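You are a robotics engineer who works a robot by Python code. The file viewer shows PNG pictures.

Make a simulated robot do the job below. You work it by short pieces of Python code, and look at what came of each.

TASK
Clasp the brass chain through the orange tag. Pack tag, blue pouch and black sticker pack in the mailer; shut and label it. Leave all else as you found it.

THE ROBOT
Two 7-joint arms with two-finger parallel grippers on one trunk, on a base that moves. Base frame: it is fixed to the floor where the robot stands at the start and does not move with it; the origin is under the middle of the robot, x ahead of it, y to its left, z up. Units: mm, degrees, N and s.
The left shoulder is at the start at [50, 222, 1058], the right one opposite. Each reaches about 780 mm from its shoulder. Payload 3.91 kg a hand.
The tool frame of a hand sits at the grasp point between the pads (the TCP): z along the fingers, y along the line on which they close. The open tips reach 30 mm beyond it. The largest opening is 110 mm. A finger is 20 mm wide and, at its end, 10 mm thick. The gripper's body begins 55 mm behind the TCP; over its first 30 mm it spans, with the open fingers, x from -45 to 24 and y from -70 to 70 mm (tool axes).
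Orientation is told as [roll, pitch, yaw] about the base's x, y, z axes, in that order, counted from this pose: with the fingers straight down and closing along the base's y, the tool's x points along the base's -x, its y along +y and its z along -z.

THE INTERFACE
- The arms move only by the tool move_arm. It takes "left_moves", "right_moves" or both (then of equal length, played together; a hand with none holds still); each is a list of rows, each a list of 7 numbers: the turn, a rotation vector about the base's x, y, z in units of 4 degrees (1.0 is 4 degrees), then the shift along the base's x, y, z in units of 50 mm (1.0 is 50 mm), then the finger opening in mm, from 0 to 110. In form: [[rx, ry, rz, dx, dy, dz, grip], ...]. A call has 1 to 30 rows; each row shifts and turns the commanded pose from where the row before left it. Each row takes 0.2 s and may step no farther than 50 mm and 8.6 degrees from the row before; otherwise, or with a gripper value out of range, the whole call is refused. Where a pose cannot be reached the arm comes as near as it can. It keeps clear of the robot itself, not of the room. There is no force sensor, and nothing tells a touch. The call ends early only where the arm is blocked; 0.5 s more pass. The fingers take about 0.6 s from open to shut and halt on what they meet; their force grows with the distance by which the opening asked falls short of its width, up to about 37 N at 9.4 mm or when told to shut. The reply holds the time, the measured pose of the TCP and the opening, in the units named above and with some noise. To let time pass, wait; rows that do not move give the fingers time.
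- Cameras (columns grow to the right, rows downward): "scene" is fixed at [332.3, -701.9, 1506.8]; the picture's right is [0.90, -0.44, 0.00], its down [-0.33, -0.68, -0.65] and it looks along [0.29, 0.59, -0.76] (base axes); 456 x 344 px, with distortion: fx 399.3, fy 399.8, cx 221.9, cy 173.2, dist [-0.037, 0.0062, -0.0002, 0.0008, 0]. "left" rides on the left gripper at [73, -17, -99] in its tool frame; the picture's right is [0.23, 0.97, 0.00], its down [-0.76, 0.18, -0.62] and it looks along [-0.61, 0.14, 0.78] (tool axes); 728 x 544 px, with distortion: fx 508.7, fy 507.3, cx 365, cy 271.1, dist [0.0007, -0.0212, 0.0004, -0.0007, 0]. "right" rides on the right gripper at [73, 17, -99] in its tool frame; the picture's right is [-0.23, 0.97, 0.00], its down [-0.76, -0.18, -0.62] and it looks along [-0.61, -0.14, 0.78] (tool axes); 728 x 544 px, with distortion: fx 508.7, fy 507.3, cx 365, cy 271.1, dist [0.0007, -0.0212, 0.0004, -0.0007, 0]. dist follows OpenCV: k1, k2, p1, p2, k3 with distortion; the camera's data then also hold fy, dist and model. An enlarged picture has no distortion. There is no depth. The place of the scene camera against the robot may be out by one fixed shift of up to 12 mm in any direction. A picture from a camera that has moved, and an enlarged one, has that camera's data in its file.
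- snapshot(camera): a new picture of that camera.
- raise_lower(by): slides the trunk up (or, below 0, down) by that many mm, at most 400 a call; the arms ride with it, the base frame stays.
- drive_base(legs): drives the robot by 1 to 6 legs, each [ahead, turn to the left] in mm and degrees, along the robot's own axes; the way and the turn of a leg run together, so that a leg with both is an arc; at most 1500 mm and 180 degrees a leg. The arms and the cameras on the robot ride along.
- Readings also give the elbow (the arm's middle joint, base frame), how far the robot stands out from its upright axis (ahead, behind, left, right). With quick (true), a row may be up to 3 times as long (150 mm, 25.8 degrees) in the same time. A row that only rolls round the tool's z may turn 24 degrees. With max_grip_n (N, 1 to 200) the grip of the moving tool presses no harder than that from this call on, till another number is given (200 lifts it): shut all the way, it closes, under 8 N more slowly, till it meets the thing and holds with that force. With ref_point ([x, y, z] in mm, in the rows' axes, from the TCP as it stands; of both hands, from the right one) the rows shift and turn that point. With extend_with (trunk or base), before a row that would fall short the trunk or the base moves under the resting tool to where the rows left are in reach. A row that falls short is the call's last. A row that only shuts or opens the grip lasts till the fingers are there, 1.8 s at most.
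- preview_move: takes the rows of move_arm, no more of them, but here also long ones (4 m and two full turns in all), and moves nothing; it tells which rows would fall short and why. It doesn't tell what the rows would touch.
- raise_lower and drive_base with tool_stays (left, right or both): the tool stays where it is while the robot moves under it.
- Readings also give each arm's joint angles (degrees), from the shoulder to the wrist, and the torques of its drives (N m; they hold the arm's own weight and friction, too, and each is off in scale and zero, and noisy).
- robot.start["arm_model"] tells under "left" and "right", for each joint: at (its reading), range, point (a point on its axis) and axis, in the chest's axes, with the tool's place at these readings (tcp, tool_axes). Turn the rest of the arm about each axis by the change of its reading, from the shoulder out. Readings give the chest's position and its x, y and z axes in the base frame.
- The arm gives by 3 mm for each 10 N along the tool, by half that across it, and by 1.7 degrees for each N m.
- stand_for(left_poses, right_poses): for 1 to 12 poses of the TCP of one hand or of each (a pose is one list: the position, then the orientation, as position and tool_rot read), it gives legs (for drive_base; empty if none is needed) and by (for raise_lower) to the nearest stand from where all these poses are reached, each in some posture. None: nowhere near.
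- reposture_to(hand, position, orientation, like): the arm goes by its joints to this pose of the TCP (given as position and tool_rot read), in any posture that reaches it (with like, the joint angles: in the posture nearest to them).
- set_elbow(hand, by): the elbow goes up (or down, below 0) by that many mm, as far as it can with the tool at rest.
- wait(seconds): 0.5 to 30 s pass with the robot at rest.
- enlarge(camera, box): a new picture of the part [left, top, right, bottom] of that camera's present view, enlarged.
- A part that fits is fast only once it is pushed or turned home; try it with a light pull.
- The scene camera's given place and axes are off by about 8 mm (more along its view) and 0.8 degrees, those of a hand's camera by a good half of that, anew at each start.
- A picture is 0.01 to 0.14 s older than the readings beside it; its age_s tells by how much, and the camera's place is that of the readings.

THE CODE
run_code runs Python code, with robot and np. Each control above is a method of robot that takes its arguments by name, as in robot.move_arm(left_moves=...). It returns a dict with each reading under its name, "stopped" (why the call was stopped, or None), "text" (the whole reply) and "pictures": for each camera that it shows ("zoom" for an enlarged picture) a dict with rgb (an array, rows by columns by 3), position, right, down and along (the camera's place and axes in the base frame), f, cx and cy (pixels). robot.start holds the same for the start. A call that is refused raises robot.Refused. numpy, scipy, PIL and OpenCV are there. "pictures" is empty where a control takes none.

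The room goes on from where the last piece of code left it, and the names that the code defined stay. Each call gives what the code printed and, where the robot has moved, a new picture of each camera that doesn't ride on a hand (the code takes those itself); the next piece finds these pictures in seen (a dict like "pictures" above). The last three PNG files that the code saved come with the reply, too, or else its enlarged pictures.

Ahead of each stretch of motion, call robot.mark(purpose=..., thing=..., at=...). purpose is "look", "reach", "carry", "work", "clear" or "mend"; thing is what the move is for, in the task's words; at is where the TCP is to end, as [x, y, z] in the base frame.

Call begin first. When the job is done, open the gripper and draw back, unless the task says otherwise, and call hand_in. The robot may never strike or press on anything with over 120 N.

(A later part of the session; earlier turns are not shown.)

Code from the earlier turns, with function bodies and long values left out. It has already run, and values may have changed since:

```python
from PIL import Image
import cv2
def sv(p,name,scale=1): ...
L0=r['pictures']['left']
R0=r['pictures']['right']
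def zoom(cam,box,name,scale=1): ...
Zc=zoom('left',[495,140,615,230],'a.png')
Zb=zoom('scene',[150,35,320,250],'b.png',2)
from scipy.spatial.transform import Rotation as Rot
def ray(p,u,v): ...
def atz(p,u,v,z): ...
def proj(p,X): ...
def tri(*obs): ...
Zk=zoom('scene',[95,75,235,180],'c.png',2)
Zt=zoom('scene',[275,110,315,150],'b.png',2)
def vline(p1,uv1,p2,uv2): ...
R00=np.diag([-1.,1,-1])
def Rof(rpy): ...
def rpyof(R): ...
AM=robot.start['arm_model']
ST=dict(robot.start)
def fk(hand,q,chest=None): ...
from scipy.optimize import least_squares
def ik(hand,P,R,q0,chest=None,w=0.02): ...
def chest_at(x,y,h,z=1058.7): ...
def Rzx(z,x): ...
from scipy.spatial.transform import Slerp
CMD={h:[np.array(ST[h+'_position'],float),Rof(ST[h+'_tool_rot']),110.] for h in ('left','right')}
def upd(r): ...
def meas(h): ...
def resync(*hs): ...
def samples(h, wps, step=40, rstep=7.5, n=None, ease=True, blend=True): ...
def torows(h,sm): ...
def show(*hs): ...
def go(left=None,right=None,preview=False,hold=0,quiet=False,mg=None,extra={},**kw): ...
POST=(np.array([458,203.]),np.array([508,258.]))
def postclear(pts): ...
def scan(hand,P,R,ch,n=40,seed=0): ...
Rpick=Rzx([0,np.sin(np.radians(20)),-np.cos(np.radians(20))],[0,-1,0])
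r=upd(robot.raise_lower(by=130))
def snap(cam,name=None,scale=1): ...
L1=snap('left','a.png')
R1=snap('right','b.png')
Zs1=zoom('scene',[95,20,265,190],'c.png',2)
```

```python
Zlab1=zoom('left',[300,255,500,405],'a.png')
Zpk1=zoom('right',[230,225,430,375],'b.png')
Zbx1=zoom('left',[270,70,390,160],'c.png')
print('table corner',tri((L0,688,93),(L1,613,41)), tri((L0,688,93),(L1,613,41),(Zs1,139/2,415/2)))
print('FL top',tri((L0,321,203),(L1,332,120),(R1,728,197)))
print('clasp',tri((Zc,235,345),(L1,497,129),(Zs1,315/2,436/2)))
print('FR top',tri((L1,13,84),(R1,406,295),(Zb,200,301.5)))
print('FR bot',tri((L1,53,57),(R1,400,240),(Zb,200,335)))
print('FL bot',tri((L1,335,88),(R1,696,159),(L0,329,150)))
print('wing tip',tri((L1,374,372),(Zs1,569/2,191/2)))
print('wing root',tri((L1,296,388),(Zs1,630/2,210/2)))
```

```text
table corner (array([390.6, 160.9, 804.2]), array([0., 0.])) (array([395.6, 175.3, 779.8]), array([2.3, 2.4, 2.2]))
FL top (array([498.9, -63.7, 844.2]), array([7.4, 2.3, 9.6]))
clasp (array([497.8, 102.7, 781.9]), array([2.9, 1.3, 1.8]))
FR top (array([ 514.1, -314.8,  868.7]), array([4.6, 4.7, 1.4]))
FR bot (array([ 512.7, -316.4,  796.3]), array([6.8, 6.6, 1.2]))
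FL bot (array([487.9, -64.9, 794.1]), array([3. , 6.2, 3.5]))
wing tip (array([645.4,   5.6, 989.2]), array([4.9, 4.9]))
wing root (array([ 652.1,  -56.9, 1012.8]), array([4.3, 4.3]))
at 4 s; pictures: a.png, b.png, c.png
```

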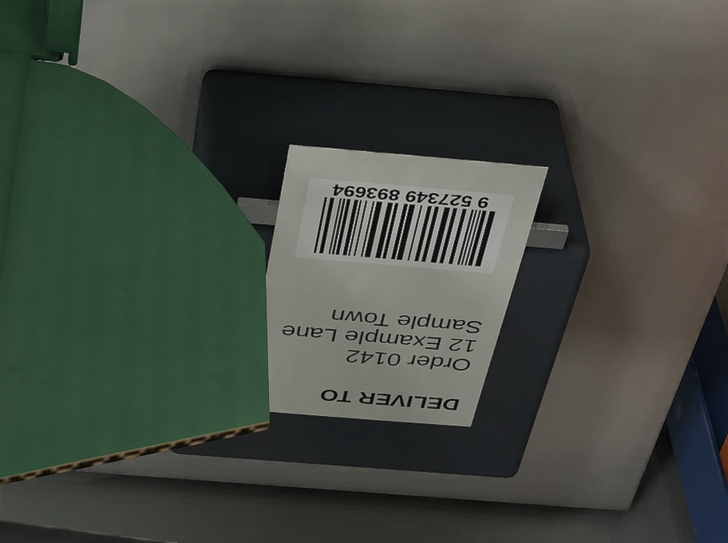

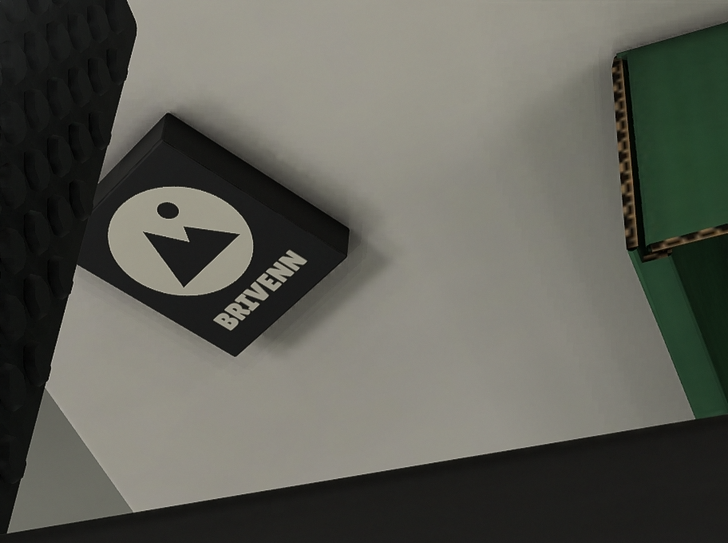

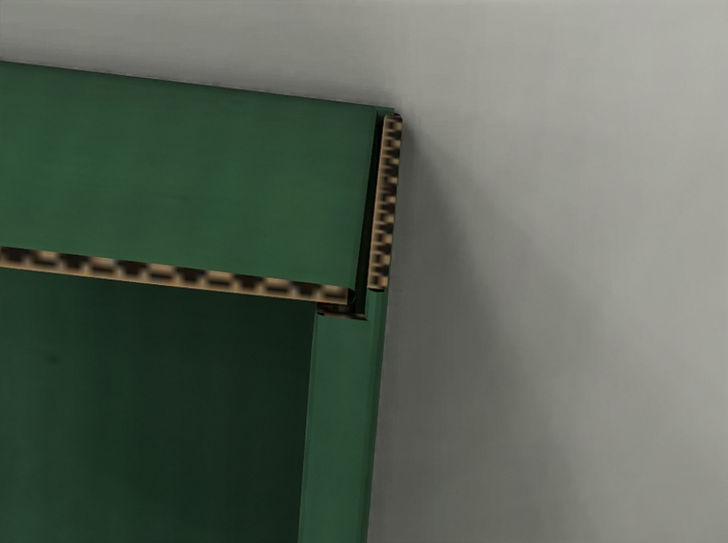

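```python
robot.mark(purpose='reach',thing='orange tag',at=[625,-245,1175])
r=upd(robot.drive_base(legs=[[30,-49],[255,0],[30,54]])); resync(); print(r['text'])
L2=snap('left','a.png'); R2=snap('right','b.png')
```

```text
t: 10.3
left_position: [623.1, -244.9, 1174.7]
left_tool_rot: [0.0, 0.0, 4.5]
left_width: 109.9
left_joint angles: [98.7, -1.8, -65.6, 77.3, 93.7, -115.3, 81.8]
left_joint torques: [12.99, 0.62, 6.1, 0.34, -0.21, -0.02, -0.26]
left_elbow: [547.1, 7.9, 1239.5]
right_position: [552.5, -492.8, 1077.0]
right_tool_rot: [0.0, -0.2, 4.4]
right_width: 59.9
right_joint angles: [-7.2, 122.3, 11.8, 130.4, 117.1, -72.2, 41.5]
right_joint torques: [5.71, 6.76, 4.08, -2.92, 0.05, 0.01, 0.04]
right_elbow: [344.4, -678.7, 1348.3]
trunk travel left (down, up): [-430.0, 52.0]
robot x, y, heading: [221.3, -214.4, 4.5]
stands out: [444.0, 293.0, 293.0, 547.0]
chest position: [219.9, -216.3, 1187.2]
chest axes: [[0.997, 0.0776, -0.0001], [-0.0776, 0.997, 0.0], [0.0001, 0.0, 1.0]]
at 10 s; pictures: scene, a.png, b.png
```

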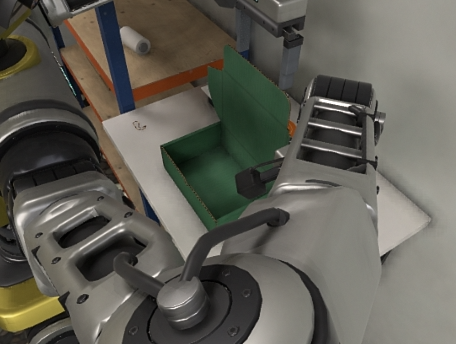

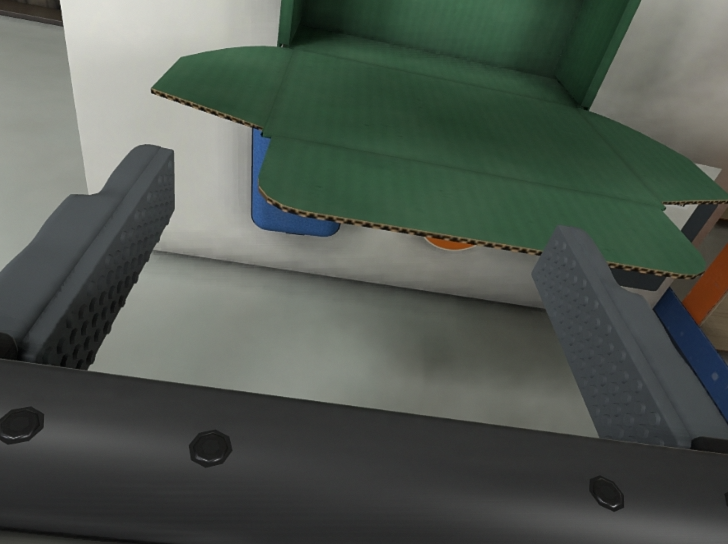

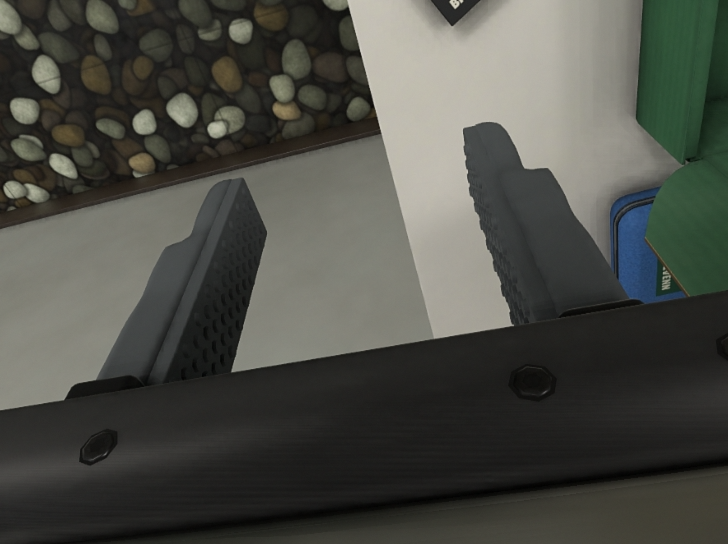

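```python
print('lid top L',tri((L2,690,277),(Zs1,652/2,104/2)))
print('wing L tip',tri((L2,728,200),(L1,374,372),(Zs1,569/2,191/2)))
print('wing R tip',tri((L2,152,91),(Zb,695/2,415/2),(R2,696,300)), tri((L2,152,91),(Zb,695/2,415/2)))
print('wing R low',tri((L2,181,57),(Zb,682/2,485/2),(R2,645,238)))
print('fold R',tri((L2,263,135),(Zb,629/2,310/2)))
print('hinge R',tri((L2,284,46),(Zb,611/2,498/2),(R2,689,162)))
print('hinge L',tri((L2,585,108),(Zb,410/2,281/2),(L1,316,271)))
for z in (800,820,840): print(atz(L2,450,250,z))
Zt2=zoom('left',[400,205,500,280],'a.png')
# obstacle model: oriented boxes (centre, axes, half sizes)
def obox(c,h,yaw=0): return (np.array(c,float),Rot.from_euler('z',yaw,degrees=True).as_matrix(),np.array(h,float))
OBS=dict(table=obox([683,-146,770],[255,346,12],5.5),post=obox([483,231,900],[26,28,900]),
 rack=obox([700,520,1300],[240,305,600],4),wall=obox([1040,-120,1000],[100,900,1000],5.5),
 box=obox([585,-175,818],[81,125,37],5.5),lid=obox([665,-168,968],[5,115,114],5.5),wings=obox([665,-168,935],[5,180,65],5.5),
 disp=obox([780,72,820],[68,64,42],5.5),label=obox([700,55,860],[40,42,5],5.5),pouch=obox([800,-250,797],[68,50,16],5.5))
def dbox(X,b):
    c,A,h=b;q=np.abs((X-c)@A)-h
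    return np.linalg.norm(np.maximum(q,0),axis=-1)+np.minimum(q.max(-1),0)
def grid(a,b,c,n=(3,5,3)): return np.array([[x,y,z] for x in np.linspace(*a,n[0]) for y in np.linspace(*b,n[1]) for z in np.linspace(*c,n[2])])
def handpts(hand,w):
    s=-1 if hand=='left' else 1
    f=np.vstack([grid((-10,10),(w/2,w/2+10),(-10,30),(2,2,4)),grid((-10,10),(w/2,w/2+20),(-55,5),(2,2,4))]); f=np.vstack([f,f*[1,-1,1]])
    b=np.vstack([grid((-45,24),(-70,70),(-85,-55),(3,7,2)),grid((-32,32),(-62,62),(-135,-85),(2,5,3)),grid((-58,-30),(-28,28),(-140,-80),(2,3,3))])
    return f,b,np.array([[80,19*s,-108.]])
def parts(hand,P,R,pts=None,w=20):
    f,b,c=handpts(hand,w)
    out=dict(finger=(f@R.T+P,0),body=(b@R.T+P,0),cam=(c@R.T+P,34),wrist=(np.array([P-R[:,2]*d for d in (150,170,190)]),50))
    if pts is not None:
        out['fore']=(np.linspace(pts[3],pts[5],9),50); out['elbow']=(pts[3][None],62); out['upper']=(np.linspace(pts[1],pts[3],8),55)
    return out
def clear(hand,P,R,pts=None,w=20,skip=(),top=3):
    o=[]
    for n,(X,r) in parts(hand,P,R,pts,w).items():
        for m,b in OBS.items():
            if m in skip or (n,m) in skip: continue
            o.append((round(float(dbox(X,b).min()-r)),n,m))
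    return sorted(o)[:top]
def Rat(az,tilt,camup=True):
    a,t=np.radians([az,tilt]);z=np.array([np.cos(a)*np.sin(t),np.sin(a)*np.sin(t),-np.cos(t)])
    x=np.array([np.cos(a)*np.cos(t),np.sin(a)*np.cos(t),np.sin(t)]);return Rzx(z,x if camup else -x)
for az,tilt in ((-67,41),(-45,45),(-80,35),(-30,35)):
    R=Rat(az,tilt);P=np.array([810,-110,815.])-R[:,2]*24
    o=scan('left',P,R,None,n=40)
    o=[a for a in o if a[0][5]<0]
    print(az,tilt,len(o))
    for q,pts in o[::max(1,len(o)//6)]: print('  ',q,pts[3],clear('left',P,R,pts,70,skip=(('finger','table'),)))
```

```text
lid top L (array([ 665.9,  -45.2, 1060. ]), array([2.3, 2.3]))
wing L tip (array([641.4,   4.2, 992.2]), array([3.2, 5.3, 5.5]))
wing R tip (array([ 675.5, -346.9,  989.8]), array([5.3, 1.5, 6.8])) (array([ 677.5, -348.9,  992.1]), array([1.8, 1.8]))
wing R low (array([ 675.6, -348.5,  932.3]), array([3.1, 2.6, 5.6]))
fold R (array([ 672.7, -284. , 1017. ]), array([1.7, 1.7]))
hinge R (array([ 670.7, -292.1,  860.9]), array([2.2, 4.3, 6.3]))
hinge L (array([646.3, -52.3, 868.2]), array([4.6, 4.9, 4.6]))
[851.7 -67.8 800. ]
[839.1 -76.2 820. ]
[826.4 -84.6 840. ]
-67 41 12
   [ 42.4   1.5 -10.4  51.4  45.6 -75.9 111.9] [466.7  30.  980.7] [(-38, 'fore', 'wings'), (5, 'body', 'disp'), (20, 'body', 'label')]
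   [ 50.5  16.  -47.5  51.3  78.1 -60.8 120.6] [ 478.9   94.7 1012.9] [(-14, 'fore', 'wings'), (5, 'body', 'disp'), (20, 'body', 'label')]
   [ 50.1 -22.   46.3  51.4  -5.2 -84.9  87.7] [ 484.   -71.2 1017.2] [(-52, 'fore', 'wings'), (-11, 'fore', 'lid'), (5, 'body', 'disp')]
   [ 56.   19.6 -62.8  51.3  91.2 -54.3 121.3] [ 487.6  110.9 1034.6] [(-8, 'fore', 'wings'), (5, 'body', 'disp'), (20, 'body', 'label')]
   [  76.5   20.5 -112.2   51.4  142.1  -36.4  108.8] [ 520.5  117.1 1113.3] [(4, 'fore', 'wings'), (5, 'body', 'disp'), (20, 'body', 'label')]
   [  82.1   17.5 -127.    51.4  163.   -33.5   99. ] [ 530.1  105.1 1135.7] [(5, 'body', 'disp'), (7, 'fore', 'wings'), (20, 'body', 'label')]
-45 45 9
   [ 29.4  -1.9  -6.8  70.3  33.  -66.6 133.7] [416.    9.7 937.8] [(-38, 'fore', 'wings'), (-2, 'body', 'disp'), (-1, 'wrist', 'wings')]
   [ 32.5 -22.   24.1  70.3  10.1 -74.4 113. ] [425.2 -81.6 961.6] [(-38, 'fore', 'wings'), (-15, 'fore', 'lid'), (-2, 'body', 'disp')]
   [ 32.5 -22.   24.1  70.3  10.1 -74.4 113. ] [425.2 -81.6 961.6] [(-38, 'fore', 'wings'), (-15, 'fore', 'lid'), (-2, 'body', 'disp')]
   [ 44.4  23.5 -54.4  70.3  62.5 -43.8 158.3] [447.6 128.4 995.8] [(-32, 'fore', 'wings'), (-2, 'body', 'disp'), (-1, 'wrist', 'wings')]
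   [ 45.6  24.2 -56.7  70.3  63.7 -42.6 159.2] [ 449.9  131.7 1000.3] [(-31, 'fore', 'wings'), (-2, 'body', 'disp'), (-1, 'wrist', 'wings')]
   [ 47.6  25.4 -60.7  70.3  65.8 -40.6 160.7] [ 453.9  136.8 1008.1] [(-31, 'fore', 'wings'), (-2, 'body', 'disp'), (-1, 'wrist', 'wings')]
   [  79.8   25.4 -119.    70.3  103.2  -10.7  167.2] [ 513.2  141.7 1128.7] [(-27, 'fore', 'wings'), (-3, 'elbow', 'rack'), (-2, 'body', 'disp')]
   [  86.9   20.6 -133.7   70.3  158.8   -3.9  123.1] [ 527.   121.9 1158.1] [(-27, 'fore', 'wings'), (-2, 'body', 'disp'), (-1, 'wrist', 'wings')]
   [  87.1   20.4 -134.1   70.3  163.    -3.8  119.2] [ 527.4  121.1 1159. ] [(-27, 'fore', 'wings'), (-2, 'body', 'disp'), (-1, 'wrist', 'wings')]
-80 35 12
   [ 53.1  -1.3  -9.4  34.4  41.4 -80.9  98.3] [ 502.1   18.4 1024.2] [(-42, 'fore', 'wings'), (12, 'body', 'disp'), (19, 'fore', 'lid')]
   [ 57.6   7.7 -43.5  34.4  73.7 -72.  104. ] [ 507.9   55.5 1040.3] [(-23, 'fore', 'wings'), (12, 'body', 'disp'), (33, 'body', 'label')]
   [ 57.9   8.1 -45.3  34.4  75.4 -71.5 104.2] [ 508.3   57.1 1041.6] [(-22, 'fore', 'wings'), (12, 'body', 'disp'), (33, 'body', 'label')]
   [ 62.9 -19.6  65.9  34.4 -29.  -83.2  76.8] [ 517.   -53.  1064.1] [(-23, 'fore', 'wings'), (-18, 'fore', 'lid'), (12, 'body', 'disp')]
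   [ 71.3  12.9 -95.2  34.4 123.9 -57.3 101.5] [ 526.4   77.4 1091. ] [(2, 'fore', 'wings'), (12, 'body', 'disp'), (33, 'body', 'label')]
   [  76.1   11.7 -112.2   34.4  142.2  -53.6   97.4] [ 533.    73.4 1109. ] [(8, 'fore', 'wings'), (12, 'body', 'disp'), (33, 'body', 'label')]
-30 35 12
   [ 30.2  -7.5  -8.1  72.6  12.  -71.5 155.1] [420.5 -19.4 942.4] [(-40, 'fore', 'wings'), (-38, 'fore', 'lid'), (-5, 'wrist', 'lid')]
   [ 35.1   7.  -29.6  72.6  27.4 -66.2 171. ] [434.7  49.9 954.6] [(-40, 'fore', 'wings'), (-30, 'fore', 'lid'), (-5, 'wrist', 'lid')]
   [ 30.8 -22.   12.6  72.6  -3.3 -72.7 139.4] [419.1 -85.6 958.7] [(-41, 'fore', 'lid'), (-41, 'fore', 'wings'), (-5, 'wrist', 'lid')]
   [  48.7   20.4  -59.5   72.6   44.7  -54.6 -171. ] [ 465.6  113.7 1006.6] [(-50, 'fore', 'wings'), (-21, 'fore', 'lid'), (-5, 'wrist', 'lid')]
   [  55.1   23.2  -71.1   72.6   50.2  -49.6 -165.2] [ 478.2  126.8 1031.7] [(-49, 'fore', 'wings'), (-19, 'fore', 'lid'), (-5, 'wrist', 'lid')]
   [  65.4   24.9  -88.7   72.6   57.6  -41.7 -157.1] [ 496.7  135.4 1071.7] [(-39, 'fore', 'wings'), (-17, 'fore', 'lid'), (-5, 'wrist', 'lid')]
at 10 s; pictures: a.png
```

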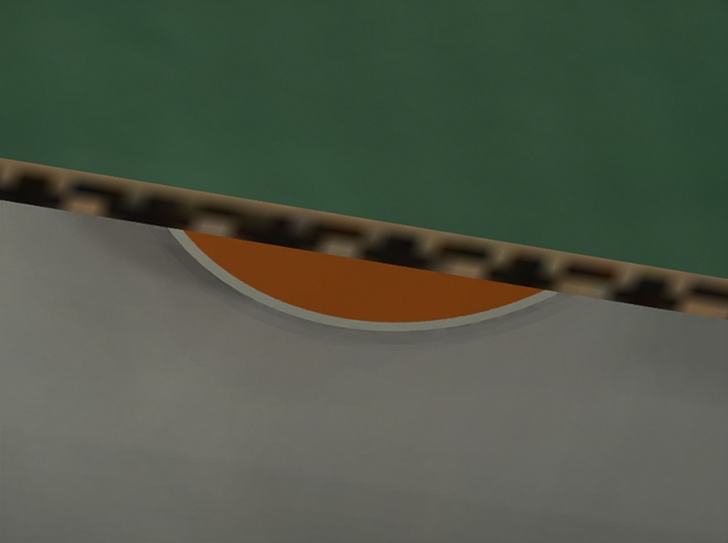

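```python
def jac(hand,q,chest=None):
    p,R,_=fk(hand,q,chest);J=np.zeros((6,7))
    for i in range(7):
        d=np.zeros(7);d[i]=.01;p2,R2,_=fk(hand,q+d,chest)
        J[:,i]=np.r_[(p2-p),200*Rot.from_matrix(R2@R.T).as_rotvec()]/.01
    return p,R,J
def track(hand,q,poses,chest=None,k=0,W=None):
    rg=np.array(AM[hand]['range']);q=np.array(q,float);out=[];mid=rg.mean(1)
    W=np.ones(7) if W is None else np.array(W,float)
    for P,R,*_ in poses:
        for it in range(6):
            p,Rr,J=jac(hand,q,chest)
            e=np.r_[P-p,200*Rot.from_matrix(R@Rr.T).as_rotvec()]
            if np.linalg.norm(e)<.05: break
            e*=min(1,25/np.linalg.norm(e)); w=W.copy()
            for _ in range(3):
                Ji=(J*w).T@np.linalg.inv((J*w)@J.T+1e-3*np.eye(6)); dq=Ji@e
                bad=((q+dq<rg[:,0]-.4)&(dq<0))|((q+dq>rg[:,1]+.4)&(dq>0))
                if not bad.any(): break
                w[bad]=1e-6
            q=q+dq
        out.append(q.copy())
    return out
q0=np.array([14.0,113.3,-15.5,109.9,111.2,-82.3,12.5]);ch=chest_at(-.5,.8,0,1188.5)
ps=[(np.array([325.5,-454.3,1080])*(1-t)+t*np.array([310,-300,1075]),R00) for t in np.linspace(.1,1,10)]
print(track('right',q0,ps,ch)[-1],'actual [-7.3, 122.4, 11.8, 130.5, 116.9, -72.0, 41.8]')
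qL=np.array(ST['left_joint angles'])
def jpath(hand,qa,qb,n=12,w=110,skip=()):
    for t in np.linspace(0,1,n):
        q=qa+(qb-qa)*t;p,R,pts=fk(hand,q);print(' %.2f'%t,p,pts[3],clear(hand,p,R,pts,w,skip,2))
Rv=Rat(-80,25);Pv=np.array([775,-20,1090.])
o=[a for a in scan('left',Pv,Rv,None,n=50) if a[0][5]<0]
for q,pts in o: print('  ',q,pts[3],clear('left',Pv,Rv,pts,90))
```

```text
[ -8.2 122.3  12.2 130.3 116.8 -71.7  41.8] actual [-7.3, 122.4, 11.8, 130.5, 116.9, -72.0, 41.8]
   [  69.7   15.4  -24.1   64.6   60.7 -114.   125.9] [ 523.4  101.8 1103.9] [(38, 'elbow', 'rack'), (40, 'elbow', 'post'), (45, 'upper', 'rack')]
   [  69.7   15.4  -24.1   64.6   60.7 -114.   125.9] [ 523.4  101.8 1103.9] [(38, 'elbow', 'rack'), (40, 'elbow', 'post'), (45, 'upper', 'rack')]
   [  69.7   15.4  -24.1   64.6   60.7 -114.   125.9] [ 523.4  101.9 1103.9] [(38, 'elbow', 'rack'), (40, 'elbow', 'post'), (45, 'upper', 'rack')]
   [  69.7   15.4  -24.1   64.6   60.7 -114.   125.9] [ 523.4  101.8 1103.9] [(38, 'elbow', 'rack'), (40, 'elbow', 'post'), (45, 'upper', 'rack')]
   [  69.7   15.4  -24.1   64.6   60.7 -114.   125.9] [ 523.4  101.8 1103.9] [(38, 'elbow', 'rack'), (40, 'elbow', 'post'), (45, 'upper', 'rack')]
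   [  77.5   25.6  -47.3   64.6   82.3 -101.7  130.2] [ 513.7  145.3 1140.8] [(-6, 'elbow', 'rack'), (-4, 'elbow', 'post'), (1, 'upper', 'rack')]
   [  78.7   26.6  -50.1   64.6   84.6 -100.3  130.4] [ 512.6  149.2 1146. ] [(-10, 'elbow', 'rack'), (-8, 'elbow', 'post'), (-3, 'upper', 'rack')]
   [ 112.3   29.9 -117.3   64.6  135.7  -71.4  119.9] [ 491.6  161.3 1279.9] [(-24, 'elbow', 'rack'), (-20, 'elbow', 'post'), (-17, 'upper', 'rack')]
   [ 119.2   25.7 -132.6   64.6  149.9  -66.7  113.4] [ 489.   143.6 1309.2] [(-6, 'elbow', 'rack'), (-3, 'elbow', 'post'), (1, 'upper', 'rack')]
   [ 120.6  -22.   136.    64.6 -107.4  -85.8   66.2] [ 508.7  -69.8 1317.8] [(56, 'finger', 'lid'), (85, 'body', 'wall'), (86, 'body', 'lid')]
   [ 120.6  -22.   136.    64.6 -107.4  -85.8   66.2] [ 508.7  -69.8 1317.8] [(56, 'finger', 'lid'), (85, 'body', 'wall'), (86, 'body', 'lid')]
at 10 s; pictures: none, as the robot has not moved
```

```python
def predict(hand,wps,skip=(),every=2,verbose=True,**kw):
    sm=samples(hand,wps,**kw)
    # offset between model and reading
    q0=np.array(ST[hand+'_joint angles']);qs=track(hand,q0,sm);worst=[]
    for i,(q,(P,R,g)) in enumerate(zip(qs,sm)):
        p,Rr,pts=fk(hand,q);c=clear(hand,P,R,pts,g,skip,2);worst.append(c[0])
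        if verbose and (i%every==0 or i==len(sm)-1): print(i,P,'q',np.round(q),'elb',np.round(pts[3]),c,'MISS' if np.linalg.norm(p-P)>2 else '')
    print(hand,len(sm),'rows, worst',min(worst)); return qs
wp=[([690,-130,1172],Rof([0,0,12]),90)]
predict('left',wp)
robot.mark(purpose='reach',thing='orange tag',at=[690,-130,1172])
go(left=wp)
L3=snap('left','a.png')
c=proj(L3,[815,-85,805]);Zt3=zoom('left',[int(c[0]-80),int(c[1]-60),int(c[0]+80),int(c[1]+60)],'b.png')
```

```text
0 [ 632.3 -229.1 1174.3] q [  99.    1.  -66.   77.   94. -115.   81.] elb [ 546.   17. 1240.] [(67, 'finger', 'lid'), (124, 'elbow', 'rack')] 
2 [ 665.7 -171.7 1173. ] q [  98.    9.  -67.   77.   93. -115.   75.] elb [ 542.   58. 1239.] [(61, 'finger', 'lid'), (83, 'elbow', 'rack')] 
4 [ 690. -130. 1172.] q [  98.   13.  -68.   74.   92. -115.   71.] elb [ 537.   81. 1238.] [(59, 'elbow', 'rack'), (60, 'finger', 'lid')] 
left 5 rows, worst (59, 'elbow', 'rack')
t 12.0 5 rows
left p [ 690.9 -129.  1173.8] err [0.9 1.  1.8] rerr [-0.2  0.1 -0.3] w 90.2 q [109.1, 15.8, -85.1, 74.1, 105.6, -104.4, 68.5] elb [525.3, 92.5, 1285.9]
at 12 s; pictures: scene, a.png, b.png
```

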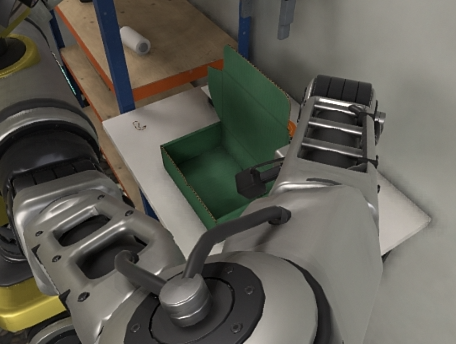

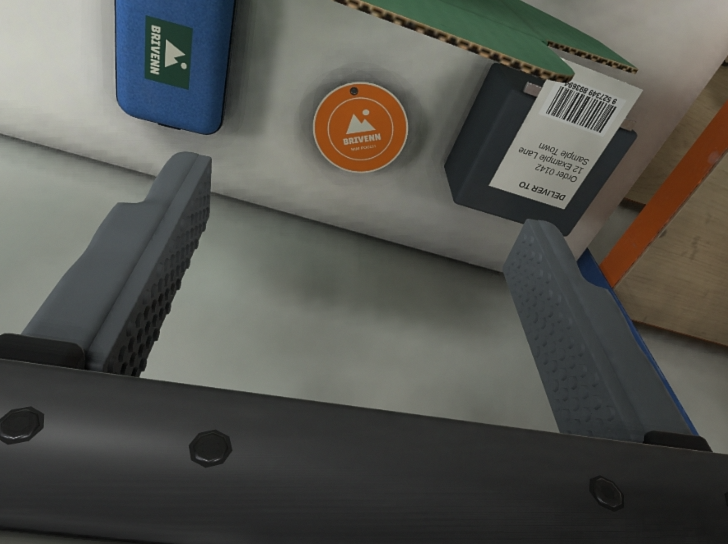

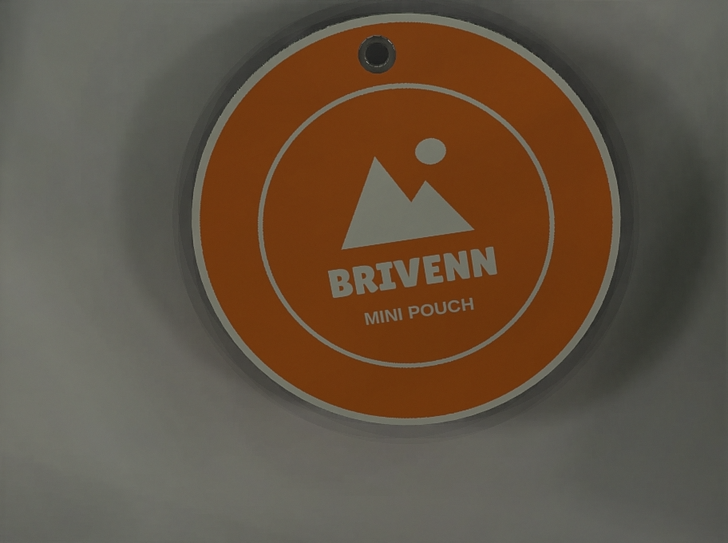

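```python
def fitcircle(obs,x0):
    def f(x):
        return np.concatenate([[np.linalg.norm(atz(p,u,v,x[2])[:2]-x[:2])-x[3] for u,v in uv] for p,uv in obs])
    s=least_squares(f,x0);return s.x,np.abs(s.fun).max()
e3=[(192,220),(620,215),(405,13),(405,425),(255,72),(555,70),(255,368),(557,364)]
et=[(356/2,169/2),(440/2,222/2),(498/2,345/2),(465/2,440/2),(412/2,486/2)]
e2=[(170,229),(270,305),(390,331),(480,320),(555,294)]
print(fitcircle([(Zt3,e3),(Zt,et)],[810,-90,810,40]))
print(fitcircle([(Zt3,e3),(Zt2,e2)],[810,-90,810,40]))
print(fitcircle([(Zt3,e3),(Zt,et),(Zt2,e2)],[810,-90,810,40]))
print('label near L',tri((Zlab1,548,167),(L3,643,90),(Zk,688/2,90/2)))
print('label far L',tri((Zlab1,471,427),(L3,566,210)))
print('disp base far R', atz(L3,454,204,784))
Zh=zoom('left',[334,76,374,106],'a.png')
Zd3=zoom('left',[420,40,660,240],'b.png')
Zp3=zoom('left',[60,0,300,180],'c.png')
```

```text
(array([804.7, -80.1, 798.6,  46.3]), np.float64(0.971200621361838))
(array([798.1, -83.2, 816.2,  44.7]), np.float64(0.5482825381442495))
(array([804.9, -79.5, 799.8,  46.8]), np.float64(3.2976912833253706))
label near L (array([656.8,  95.3, 866. ]), array([4. , 5.7, 6.4]))
label far L (array([763.2, 104.7, 881.3]), array([0.2, 0.2]))
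disp base far R [844.7  52.6 784. ]
at 12 s; pictures: a.png, b.png, c.png
```

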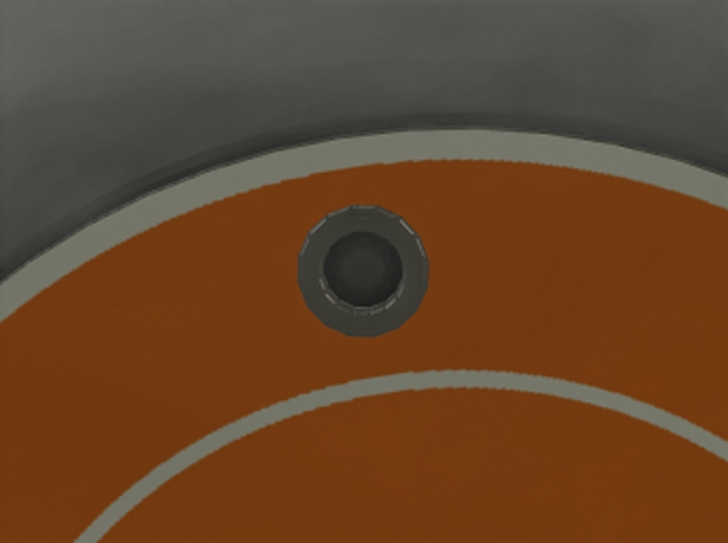

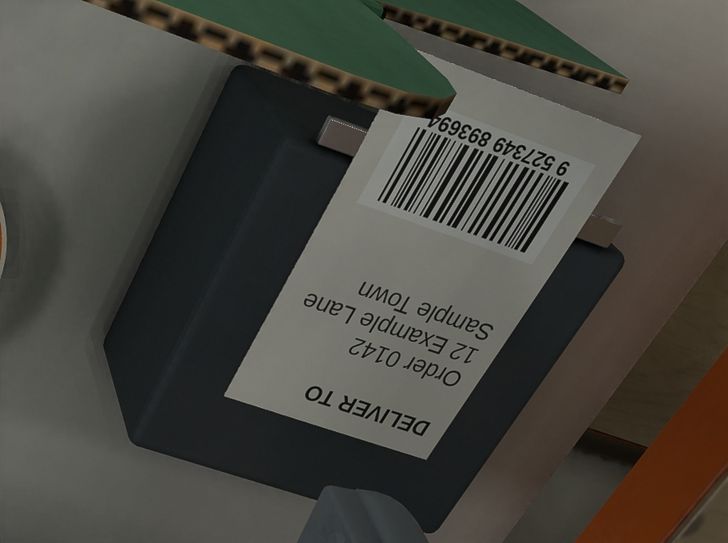

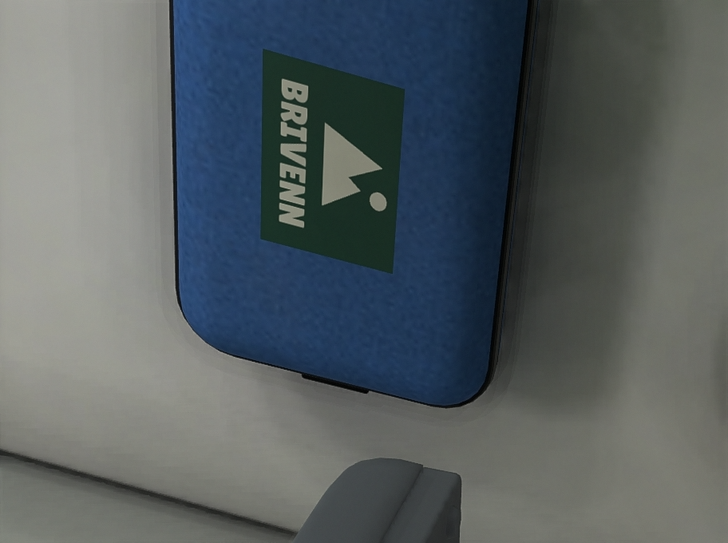

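```python
OBS['disp']=obox([778,76,824],[70,64,42],6); OBS['label']=obox([705,60,868],[52,40,5],6)
OBS['lid']=obox([664,-166,966],[7,116,112],5.7); OBS['wings']=obox([660,-171,935],[6,179,62],5.7)
TAG=np.array([800,-82,812.])
def selfmotion(hand,P,R,q0,n=40,chest=None):
    q,e=ik(hand,P,R,np.array(q0,float),chest,w=0.003)
    if e>1: return []
    rg=np.array(AM[hand]['range']);out=[q]
    for s in (1,-1):
        qq=q.copy();prev=None
        for i in range(n):
            _,_,J=jac(hand,qq,chest);v=np.linalg.svd(J)[2][-1]
            if prev is None: v=v*s*np.sign(v[2])
            elif v@prev<0: v=-v
            prev=v;qq=track(hand,qq+v*10,[(P,R)],chest)[0]
            if (qq<rg[:,0]+3).any() or (qq>rg[:,1]-3).any(): break
            out=out+[qq] if s>0 else [qq]+out
    return out
res=[]
for camup in (False,True):
  for az in (-30,-45,-60,-75,-90,-110):
    for tilt in (8,16,24,32):
        R=Rat(az,tilt,camup);P=TAG-R[:,2]*16
        qs=selfmotion('left',P,R,[80,18,-110,50,135,-60,90 if camup else -70],n=12)
        if not qs: continue
        b=max(((clear('left',P,R,fk('left',q)[2],108,(('finger','table'),)),tuple(np.round(q))) for q in qs),key=lambda a:a[0][0][0])
        res.append((b[0][0][0],camup,az,tilt,b))
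for x in sorted(res,key=lambda a:-a[0])[:14]: print(x[:4],x[4][0],np.array(x[4][1]))
```

```text
(18, True, -75, 16) [(18, 'fore', 'lid'), (21, 'fore', 'wings'), (23, 'body', 'disp')] [  78.   11. -110.   41.  114.  -57.  124.]
(12, True, -90, 16) [(12, 'fore', 'lid'), (13, 'fore', 'wings'), (25, 'body', 'disp')] [ 74.   7. -98.  30. 107. -66. 104.]
(10, False, -45, 16) [(10, 'fore', 'lid'), (15, 'cam', 'disp'), (17, 'fore', 'wings')] [  81.   15. -115.   54.  103.  -47.  -12.]
(10, True, -60, 16) [(10, 'body', 'disp'), (10, 'fore', 'lid'), (30, 'fore', 'wings')] [  88.    9. -135.   49.  134.  -43.  139.]
(10, True, -75, 24) [(10, 'body', 'disp'), (24, 'body', 'label'), (27, 'fore', 'wings')] [  87.    8. -142.   44.  160.  -44.  105.]
(10, True, -90, 24) [(10, 'body', 'disp'), (19, 'body', 'label'), (21, 'fore', 'wings')] [  80.    5. -133.   28.  154.  -59.   89.]
(7, False, -90, 16) [(7, 'cam', 'label'), (7, 'fore', 'lid'), (9, 'cam', 'disp')] [  81.    4. -130.   30.  140.  -59.  -82.]
(6, False, -60, 16) [(6, 'cam', 'label'), (6, 'fore', 'lid'), (9, 'cam', 'disp')] [  90.    6. -143.   49.  145.  -41.  -45.]
(3, True, -45, 16) [(3, 'body', 'disp'), (4, 'fore', 'lid'), (26, 'fore', 'wings')] [  88.   10. -133.   54.  123.  -40.  163.]
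(3, True, -60, 24) [(3, 'body', 'disp'), (22, 'body', 'label'), (24, 'fore', 'lid')] [  90.   10. -143.   55.  153.  -32.  126.]
(2, False, -75, 16) [(2, 'cam', 'label'), (9, 'cam', 'disp'), (11, 'fore', 'lid')] [  86.    6. -139.   41.  146.  -49.  -64.]
(0, False, -30, 16) [(0, 'fore', 'lid'), (2, 'cam', 'lid'), (7, 'cam', 'wings')] [  81.   15. -114.   58.   94.  -47.   10.]
(0, False, -45, 24) [(0, 'cam', 'disp'), (0, 'cam', 'label'), (11, 'fore', 'lid')] [  92.   11. -142.   62.  136.  -25.  -24.]
(-1, True, -60, 8) [(-1, 'fore', 'lid'), (20, 'body', 'disp'), (20, 'fore', 'wings')] [  76.    8. -103.   41.   97.  -63.  147.]
at 12 s; pictures: none, as the robot has not moved
```

```python
Rg=Rat(-75,18,True)
Pg=TAG-Rg[:,2]*16
Ppre=Pg-Rg[:,2]*125
print(Pg,Ppre,rpyof(Rg))
wp=[([755,-70,1120],Rat(-110,10,True),100),(Ppre,Rg,110)]
qs=predict('left',wp+[(Pg,None,None)],skip=(('finger','table'),),every=1)
go(left=wp+[(Pg,None,None)],preview=True)
```

```text
[798.7 -77.2 827.2] [788.7 -39.9 946.1] [  0.  18. 105.]
0 [ 694.5 -125.9 1168.4] q [ 109.   16.  -86.   74.  106. -104.   72.] elb [ 524.   95. 1284.] [(45, 'elbow', 'rack'), (47, 'elbow', 'post')] 
1 [ 702.7 -118.3 1161.9] q [ 108.   17.  -86.   72.  106. -103.   77.] elb [ 524.   98. 1280.] [(42, 'elbow', 'rack'), (44, 'elbow', 'post')] 
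2 [ 710.8 -110.8 1155.4] q [ 107.   17.  -87.   70.  106. -102.   82.] elb [ 524.  101. 1276.] [(39, 'elbow', 'rack'), (42, 'elbow', 'post')] 
3 [ 719.  -103.3 1148.8] q [ 106.   18.  -87.   69.  106. -102.   86.] elb [ 525.  103. 1272.] [(37, 'elbow', 'rack'), (39, 'elbow', 'post')] 
4 [ 727.1  -95.7 1142.3] q [ 105.   18.  -88.   67.  107. -101.   91.] elb [ 525.  106. 1267.] [(34, 'elbow', 'rack'), (37, 'elbow', 'post')] 
5 [ 735.3  -88.2 1135.8] q [ 105.   19.  -89.   65.  107. -100.   96.] elb [ 526.  108. 1263.] [(32, 'elbow', 'rack'), (35, 'elbow', 'post')] 
6 [ 743.5  -80.7 1129.2] q [104.  19. -89.  63. 107. -99. 101.] elb [ 526.  110. 1259.] [(30, 'elbow', 'rack'), (33, 'elbow', 'post')] 
7 [ 751.5  -73.3 1119.8] q [103.  20. -89.  61. 108. -97. 106.] elb [ 526.  112. 1254.] [(28, 'elbow', 'rack'), (30, 'elbow', 'post')] 
8 [ 759.   -66.4 1097.4] q [101.  21. -90.  61. 107. -94. 111.] elb [ 526.  120. 1242.] [(20, 'elbow', 'rack'), (23, 'elbow', 'post')] 
9 [ 766.   -60.2 1063.3] q [ 97.  23. -91.  63. 106. -88. 117.] elb [ 524.  130. 1224.] [(10, 'elbow', 'rack'), (13, 'elbow', 'post')] 
10 [ 772.9  -54.  1027.5] q [ 93.  25. -92.  64. 105. -83. 122.] elb [ 522.  138. 1206.] [(2, 'elbow', 'rack'), (5, 'elbow', 'post')] 
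11 [779.9 -47.8 991.7] q [ 90.  26. -93.  63. 103. -77. 127.] elb [ 520.  143. 1187.] [(-3, 'elbow', 'rack'), (-1, 'elbow', 'post')] 
12 [786.3 -44.  955.7] q [ 86.  26. -94.  62. 102. -71. 132.] elb [ 519.  145. 1169.] [(-5, 'elbow', 'rack'), (-3, 'elbow', 'post')] 
13 [790.9 -48.8 918.9] q [ 82.  24. -94.  59. 101. -67. 132.] elb [ 521.  135. 1151.] [(5, 'elbow', 'rack'), (7, 'elbow', 'post')] 
14 [794.2 -60.2 881.5] q [ 78.  21. -95.  54. 101. -64. 130.] elb [ 526.  117. 1131.] [(23, 'elbow', 'rack'), (26, 'elbow', 'post')] 
15 [797.3 -71.9 844.1] q [ 75.  16. -95.  47. 101. -62. 127.] elb [ 529.   94. 1110.] [(22, 'body', 'disp'), (24, 'fore', 'wings')] 
16 [798.7 -77.2 827.2] q [ 73.  13. -95.  42. 101. -60. 124.] elb [ 529.   81. 1101.] [(12, 'fore', 'wings'), (21, 'body', 'disp')] 
left 17 rows, worst (-5, 'elbow', 'rack')
17 rows; every row is in reach
at 12 s; pictures: scene
```

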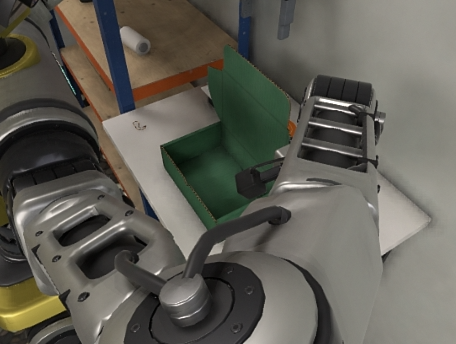

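```python
_parts=parts
def parts(hand,P,R,pts=None,w=20):
    o=_parts(hand,P,R,pts,w)
    if 'elbow' in o: o['elbow']=(o['elbow'][0],72)
    return o
P1=np.array([785,-85,1050.])
qL=np.array(ST['left_joint angles'])
for q in selfmotion('left',P1,Rg,[100,20,-100,60,110,-85,130],n=8):
    if not -128<q[2]<-100: continue
    ps=[(P1+(Pg-P1)*t,Rg,108) for t in np.linspace(.1,1,10)]
    qs=track('left',q,ps)
    print(np.round(q),[clear('left',P,R,fk('left',qq)[2],108,(('finger','table'),),1)[0] for qq,(P,R,g) in list(zip(qs,ps))[1::2]],np.round(qs[-1]))
q1=[q for q in selfmotion('left',P1,Rg,[100,20,-100,60,110,-85,130],n=8) if q[2]<-108]
q1=max(q1,key=lambda q:q[2]);print(q1)
jpath('left',qL,q1,8,90)
```

```text
[ 111.   18. -123.   64.  134.  -65.  132.] [(26, 'elbow', 'rack'), (30, 'elbow', 'rack'), (37, 'elbow', 'rack'), (27, 'fore', 'lid'), (21, 'body', 'disp')] [  83.   10. -125.   42.  132.  -51.  119.]
[ 109.   20. -117.   64.  128.  -67.  134.] [(18, 'elbow', 'rack'), (23, 'elbow', 'rack'), (31, 'elbow', 'rack'), (28, 'fore', 'lid'), (21, 'body', 'disp')] [  81.   11. -119.   42.  125.  -52.  120.]
[ 105.   21. -111.   64.  122.  -70.  137.] [(12, 'elbow', 'rack'), (17, 'elbow', 'rack'), (25, 'elbow', 'rack'), (29, 'fore', 'lid'), (21, 'body', 'disp')] [  79.   12. -113.   42.  119.  -54.  122.]
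[ 102.   22. -104.   64.  116.  -73.  138.] [(8, 'elbow', 'rack'), (12, 'elbow', 'rack'), (20, 'elbow', 'rack'), (29, 'fore', 'lid'), (18, 'fore', 'wings')] [  77.   13. -107.   42.  113.  -56.  123.]
[ 105.4   20.8 -110.9   63.6  122.1  -69.7  136.5]
 0.00 [ 691.9 -129.7 1173.7] [ 523.5   91.9 1286.8] [(38, 'elbow', 'rack'), (40, 'elbow', 'post')]
 0.14 [ 704.  -128.9 1154.9] [ 523.8   95.5 1282.7] [(34, 'elbow', 'rack'), (37, 'elbow', 'post')]
 0.29 [ 716.5 -126.5 1136.4] [ 523.9   99.2 1278.7] [(28, 'finger', 'lid'), (30, 'elbow', 'rack')]
 0.43 [ 729.4 -122.3 1118.3] [ 524.   102.9 1274.6] [(17, 'finger', 'lid'), (27, 'elbow', 'rack')]
 0.57 [ 742.8 -116.3 1100.6] [ 523.8  106.8 1270.5] [(21, 'finger', 'lid'), (23, 'elbow', 'rack')]
 0.71 [ 756.6 -108.1 1083.2] [ 523.6  110.6 1266.5] [(19, 'elbow', 'rack'), (22, 'elbow', 'post')]
 0.86 [ 770.7  -97.8 1066.4] [ 523.2  114.5 1262.4] [(15, 'elbow', 'rack'), (18, 'elbow', 'post')]
 1.00 [ 785.  -85. 1050.] [ 522.7  118.5 1258.3] [(11, 'elbow', 'rack'), (14, 'elbow', 'post')]
at 12 s; pictures: none, as the robot has not moved
```

```python
P1=np.array([783,-88,1095.])
c=selfmotion('left',P1,Rg,[110,20,-120,60,130,-75,130],n=4)
q1=min(c,key=lambda q:abs(q[2]+122));print(q1)
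jpath('left',qL,q1,6,90)
def repost(hand,P,R,like):
    r=upd(robot.reposture_to(hand=hand,position=[float(x) for x in P],orientation=[float(x) for x in rpyof(R)],like=[float(x) for x in like]))
    if r['stopped']: print('STOPPED',r['stopped'],r['text']); resync(hand)
    else: CMD[hand][0]=np.array(P,float);CMD[hand][1]=R
    print('t',ST['t']);show(hand)
robot.mark(purpose='reach',thing='orange tag',at=list(map(float,Pg)))
repost('left',P1,Rg,q1)
L4=snap('left','a.png')
def zat(cam,p,X,w,name=None,scale=1):
    c=proj(p,X);H,W=p['rgb'].shape[:2];h=w*H/W
    x0=int(np.clip(round(c[0]-w/2),0,W-w));y0=int(np.clip(round(c[1]-h/2),0,H-h))
    r=robot.enlarge(camera=cam,box=[x0,y0,int(x0+w),int(y0+round(h))]);z=r['pictures']['zoom']
    if name: sv(z,name,scale)
    return z
Zt4=zat('left',L4,TAG,200,'b.png')
```

```text
[ 116.    17.  -123.5   62.1  137.4  -69.   132.1]
 0.00 [ 691.9 -129.7 1173.7] [ 523.5   91.9 1286.8] [(38, 'elbow', 'rack'), (40, 'elbow', 'post')]
 0.20 [ 703.5 -131.5 1151.9] [ 521.7   92.9 1290.8] [(37, 'elbow', 'rack'), (39, 'elbow', 'post')]
 0.40 [ 718.  -128.8 1132.6] [ 519.7   94.2 1294.8] [(24, 'finger', 'lid'), (35, 'elbow', 'rack')]
 0.60 [ 736.2 -121.1 1116.4] [ 517.6   95.9 1298.8] [(17, 'finger', 'lid'), (33, 'elbow', 'rack')]
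 0.80 [ 758.  -107.8 1103.6] [ 515.2   97.8 1302.8] [(31, 'elbow', 'rack'), (33, 'elbow', 'post')]
 1.00 [ 783.  -88. 1095.] [ 512.6  100.1 1306.9] [(29, 'elbow', 'rack'), (31, 'elbow', 'post')]
t 13.9
left p [ 783.9  -87.9 1094.7] err [ 0.9  0.1 -0.3] rerr [ 0.2 -0.   0.1] w 90.2 q [113.5, 18.0, -118.3, 61.6, 132.2, -71.2, 134.2] elb [515.4, 106.3, 1295.4]
at 14 s; pictures: scene, a.png, b.png
```

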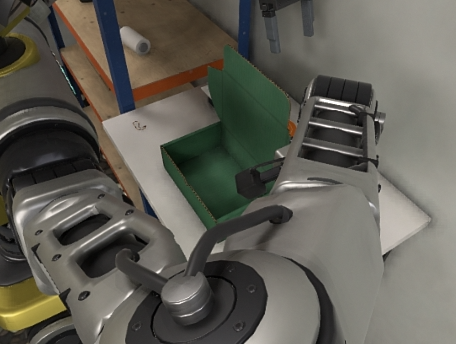

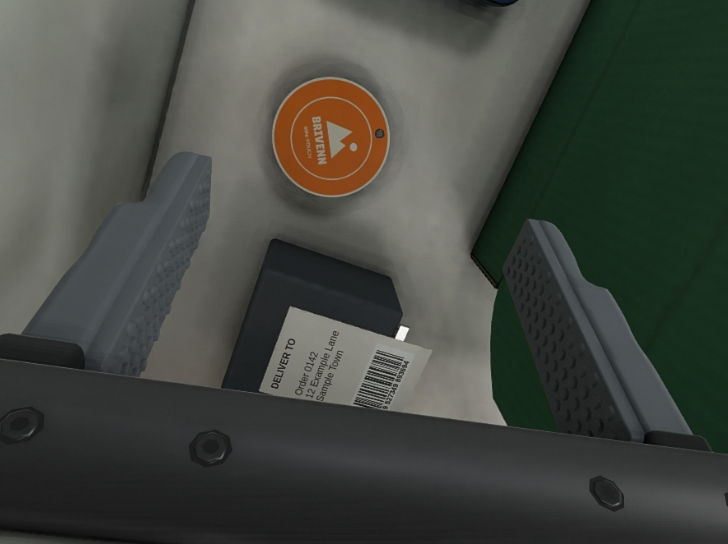

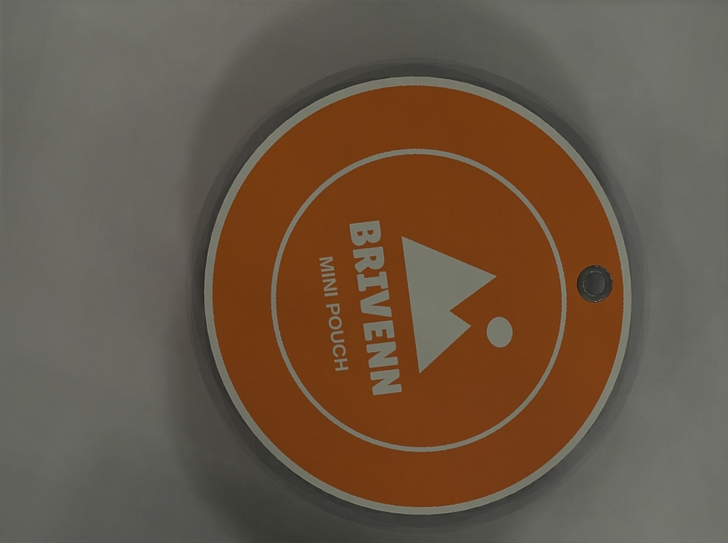

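```python
def mosaic(ims,name,cols=2):
    h=max(i.shape[0] for i in ims);w=max(i.shape[1] for i in ims);rows=(len(ims)+cols-1)//cols
    M=np.zeros((h*rows,w*cols,3),np.uint8)
    for k,i in enumerate(ims): M[(k//cols)*h:(k//cols)*h+i.shape[0],(k%cols)*w:(k%cols)*w+i.shape[1]]=i
    Image.fromarray(M).save(name)
def gam(a,g=0.6): return (255*(a/255.)**g).astype(np.uint8)
def zb(cam,box): return robot.enlarge(camera=cam,box=box)['pictures']['zoom']
FL1=zb('left',[130,140,260,237]);FL2=zb('left',[460,205,590,302])
FR1=zb('right',[180,165,310,262]);FR2=zb('right',[420,110,550,207])
def over(p,pts,g=0.6,r=4):
    im=gam(p['rgb'],g).copy()
    for X in pts:
        u,v=proj(p,X)
        if abs(u)<1e4 and abs(v)<1e4: cv2.circle(im,(int(round(u)),int(round(v))),r,(255,0,0),1)
    return im
def tipc(h):
    P,R=meas(h);w=ST[h+'_width'];return [P+R@np.array([x,s*w/2,z]) for x in(-10,10) for s in(-1,1) for z in (30,20)]
mosaic([over(FL1,tipc('left')),over(FL2,tipc('left'))],'a.png');mosaic([over(FR1,tipc('right')),over(FR2,tipc('right'))],'b.png')
```

```text
at 14 s; pictures: a.png, b.png
```

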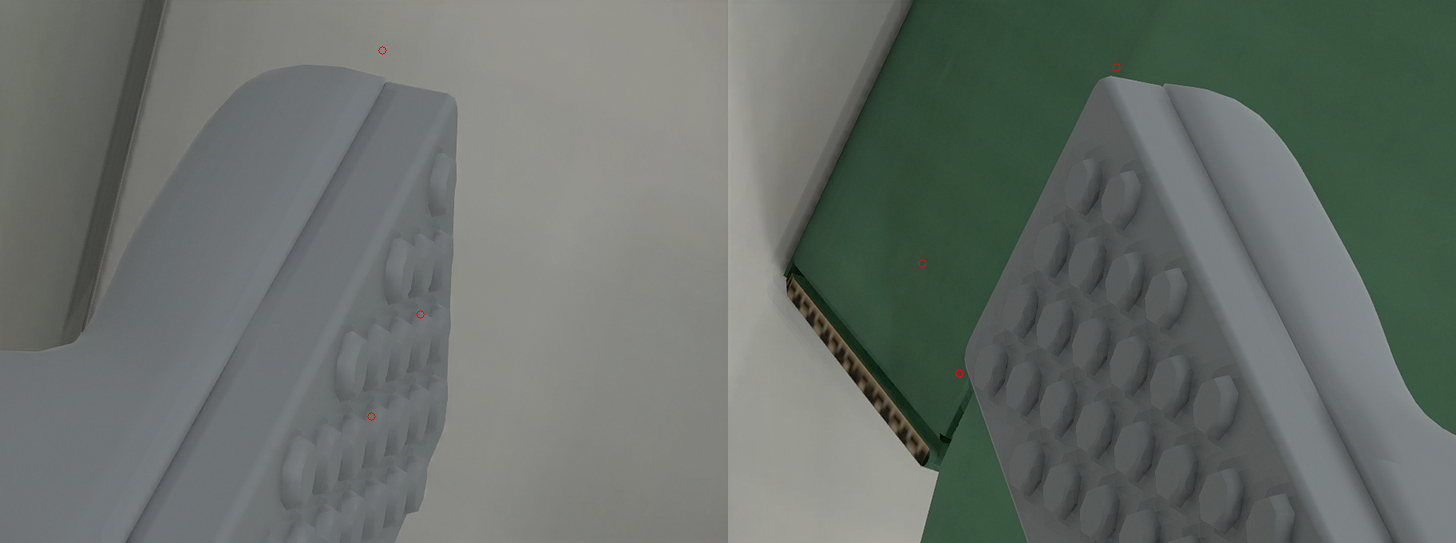

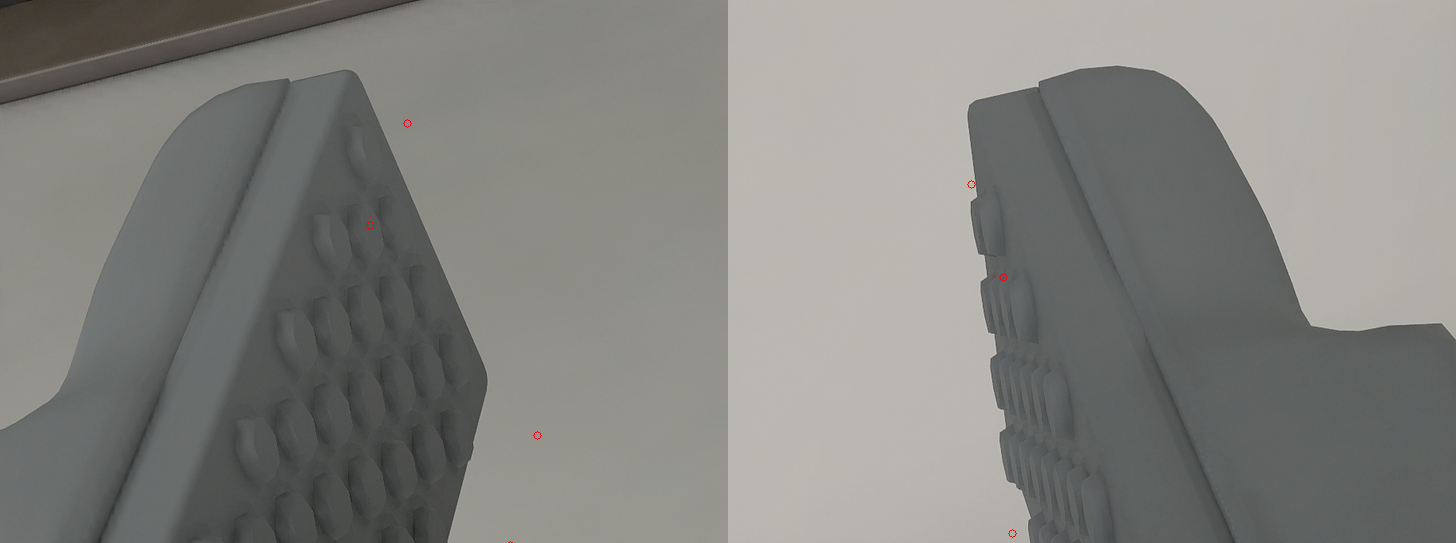

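```python
Zd4=zoom('left',[215,230,455,410],'a.png')
Zb4=zoom('left',[440,230,540,305],'b.png')
def crop(p,box,s,g=0.7):
    a=p['rgb'][box[1]:box[3],box[0]:box[2]];return gam(cv2.resize(a,None,fx=s,fy=s,interpolation=cv2.INTER_CUBIC),g)
mosaic([crop(L0,[130,135,210,225],6),crop(L0,[510,210,590,300],6),crop(R0,[130,185,210,275],6),crop(R0,[540,90,620,180],6)],'c.png',4)
print({k:v for k,v in FL1.items() if k!='rgb'})
```

```text
{'position': array([ 810.7, -122.1, 1212.3]), 'right': array([-0.9, -0.5,  0.1]), 'down': array([-0.4,  0.8,  0.4]), 'along': array([-0.2,  0.3, -0.9]), 'f': 2833.8, 'cx': 1311.2, 'cy': 733.1, 'age_s': 0.019}
at 14 s; pictures: a.png, b.png, c.png
```

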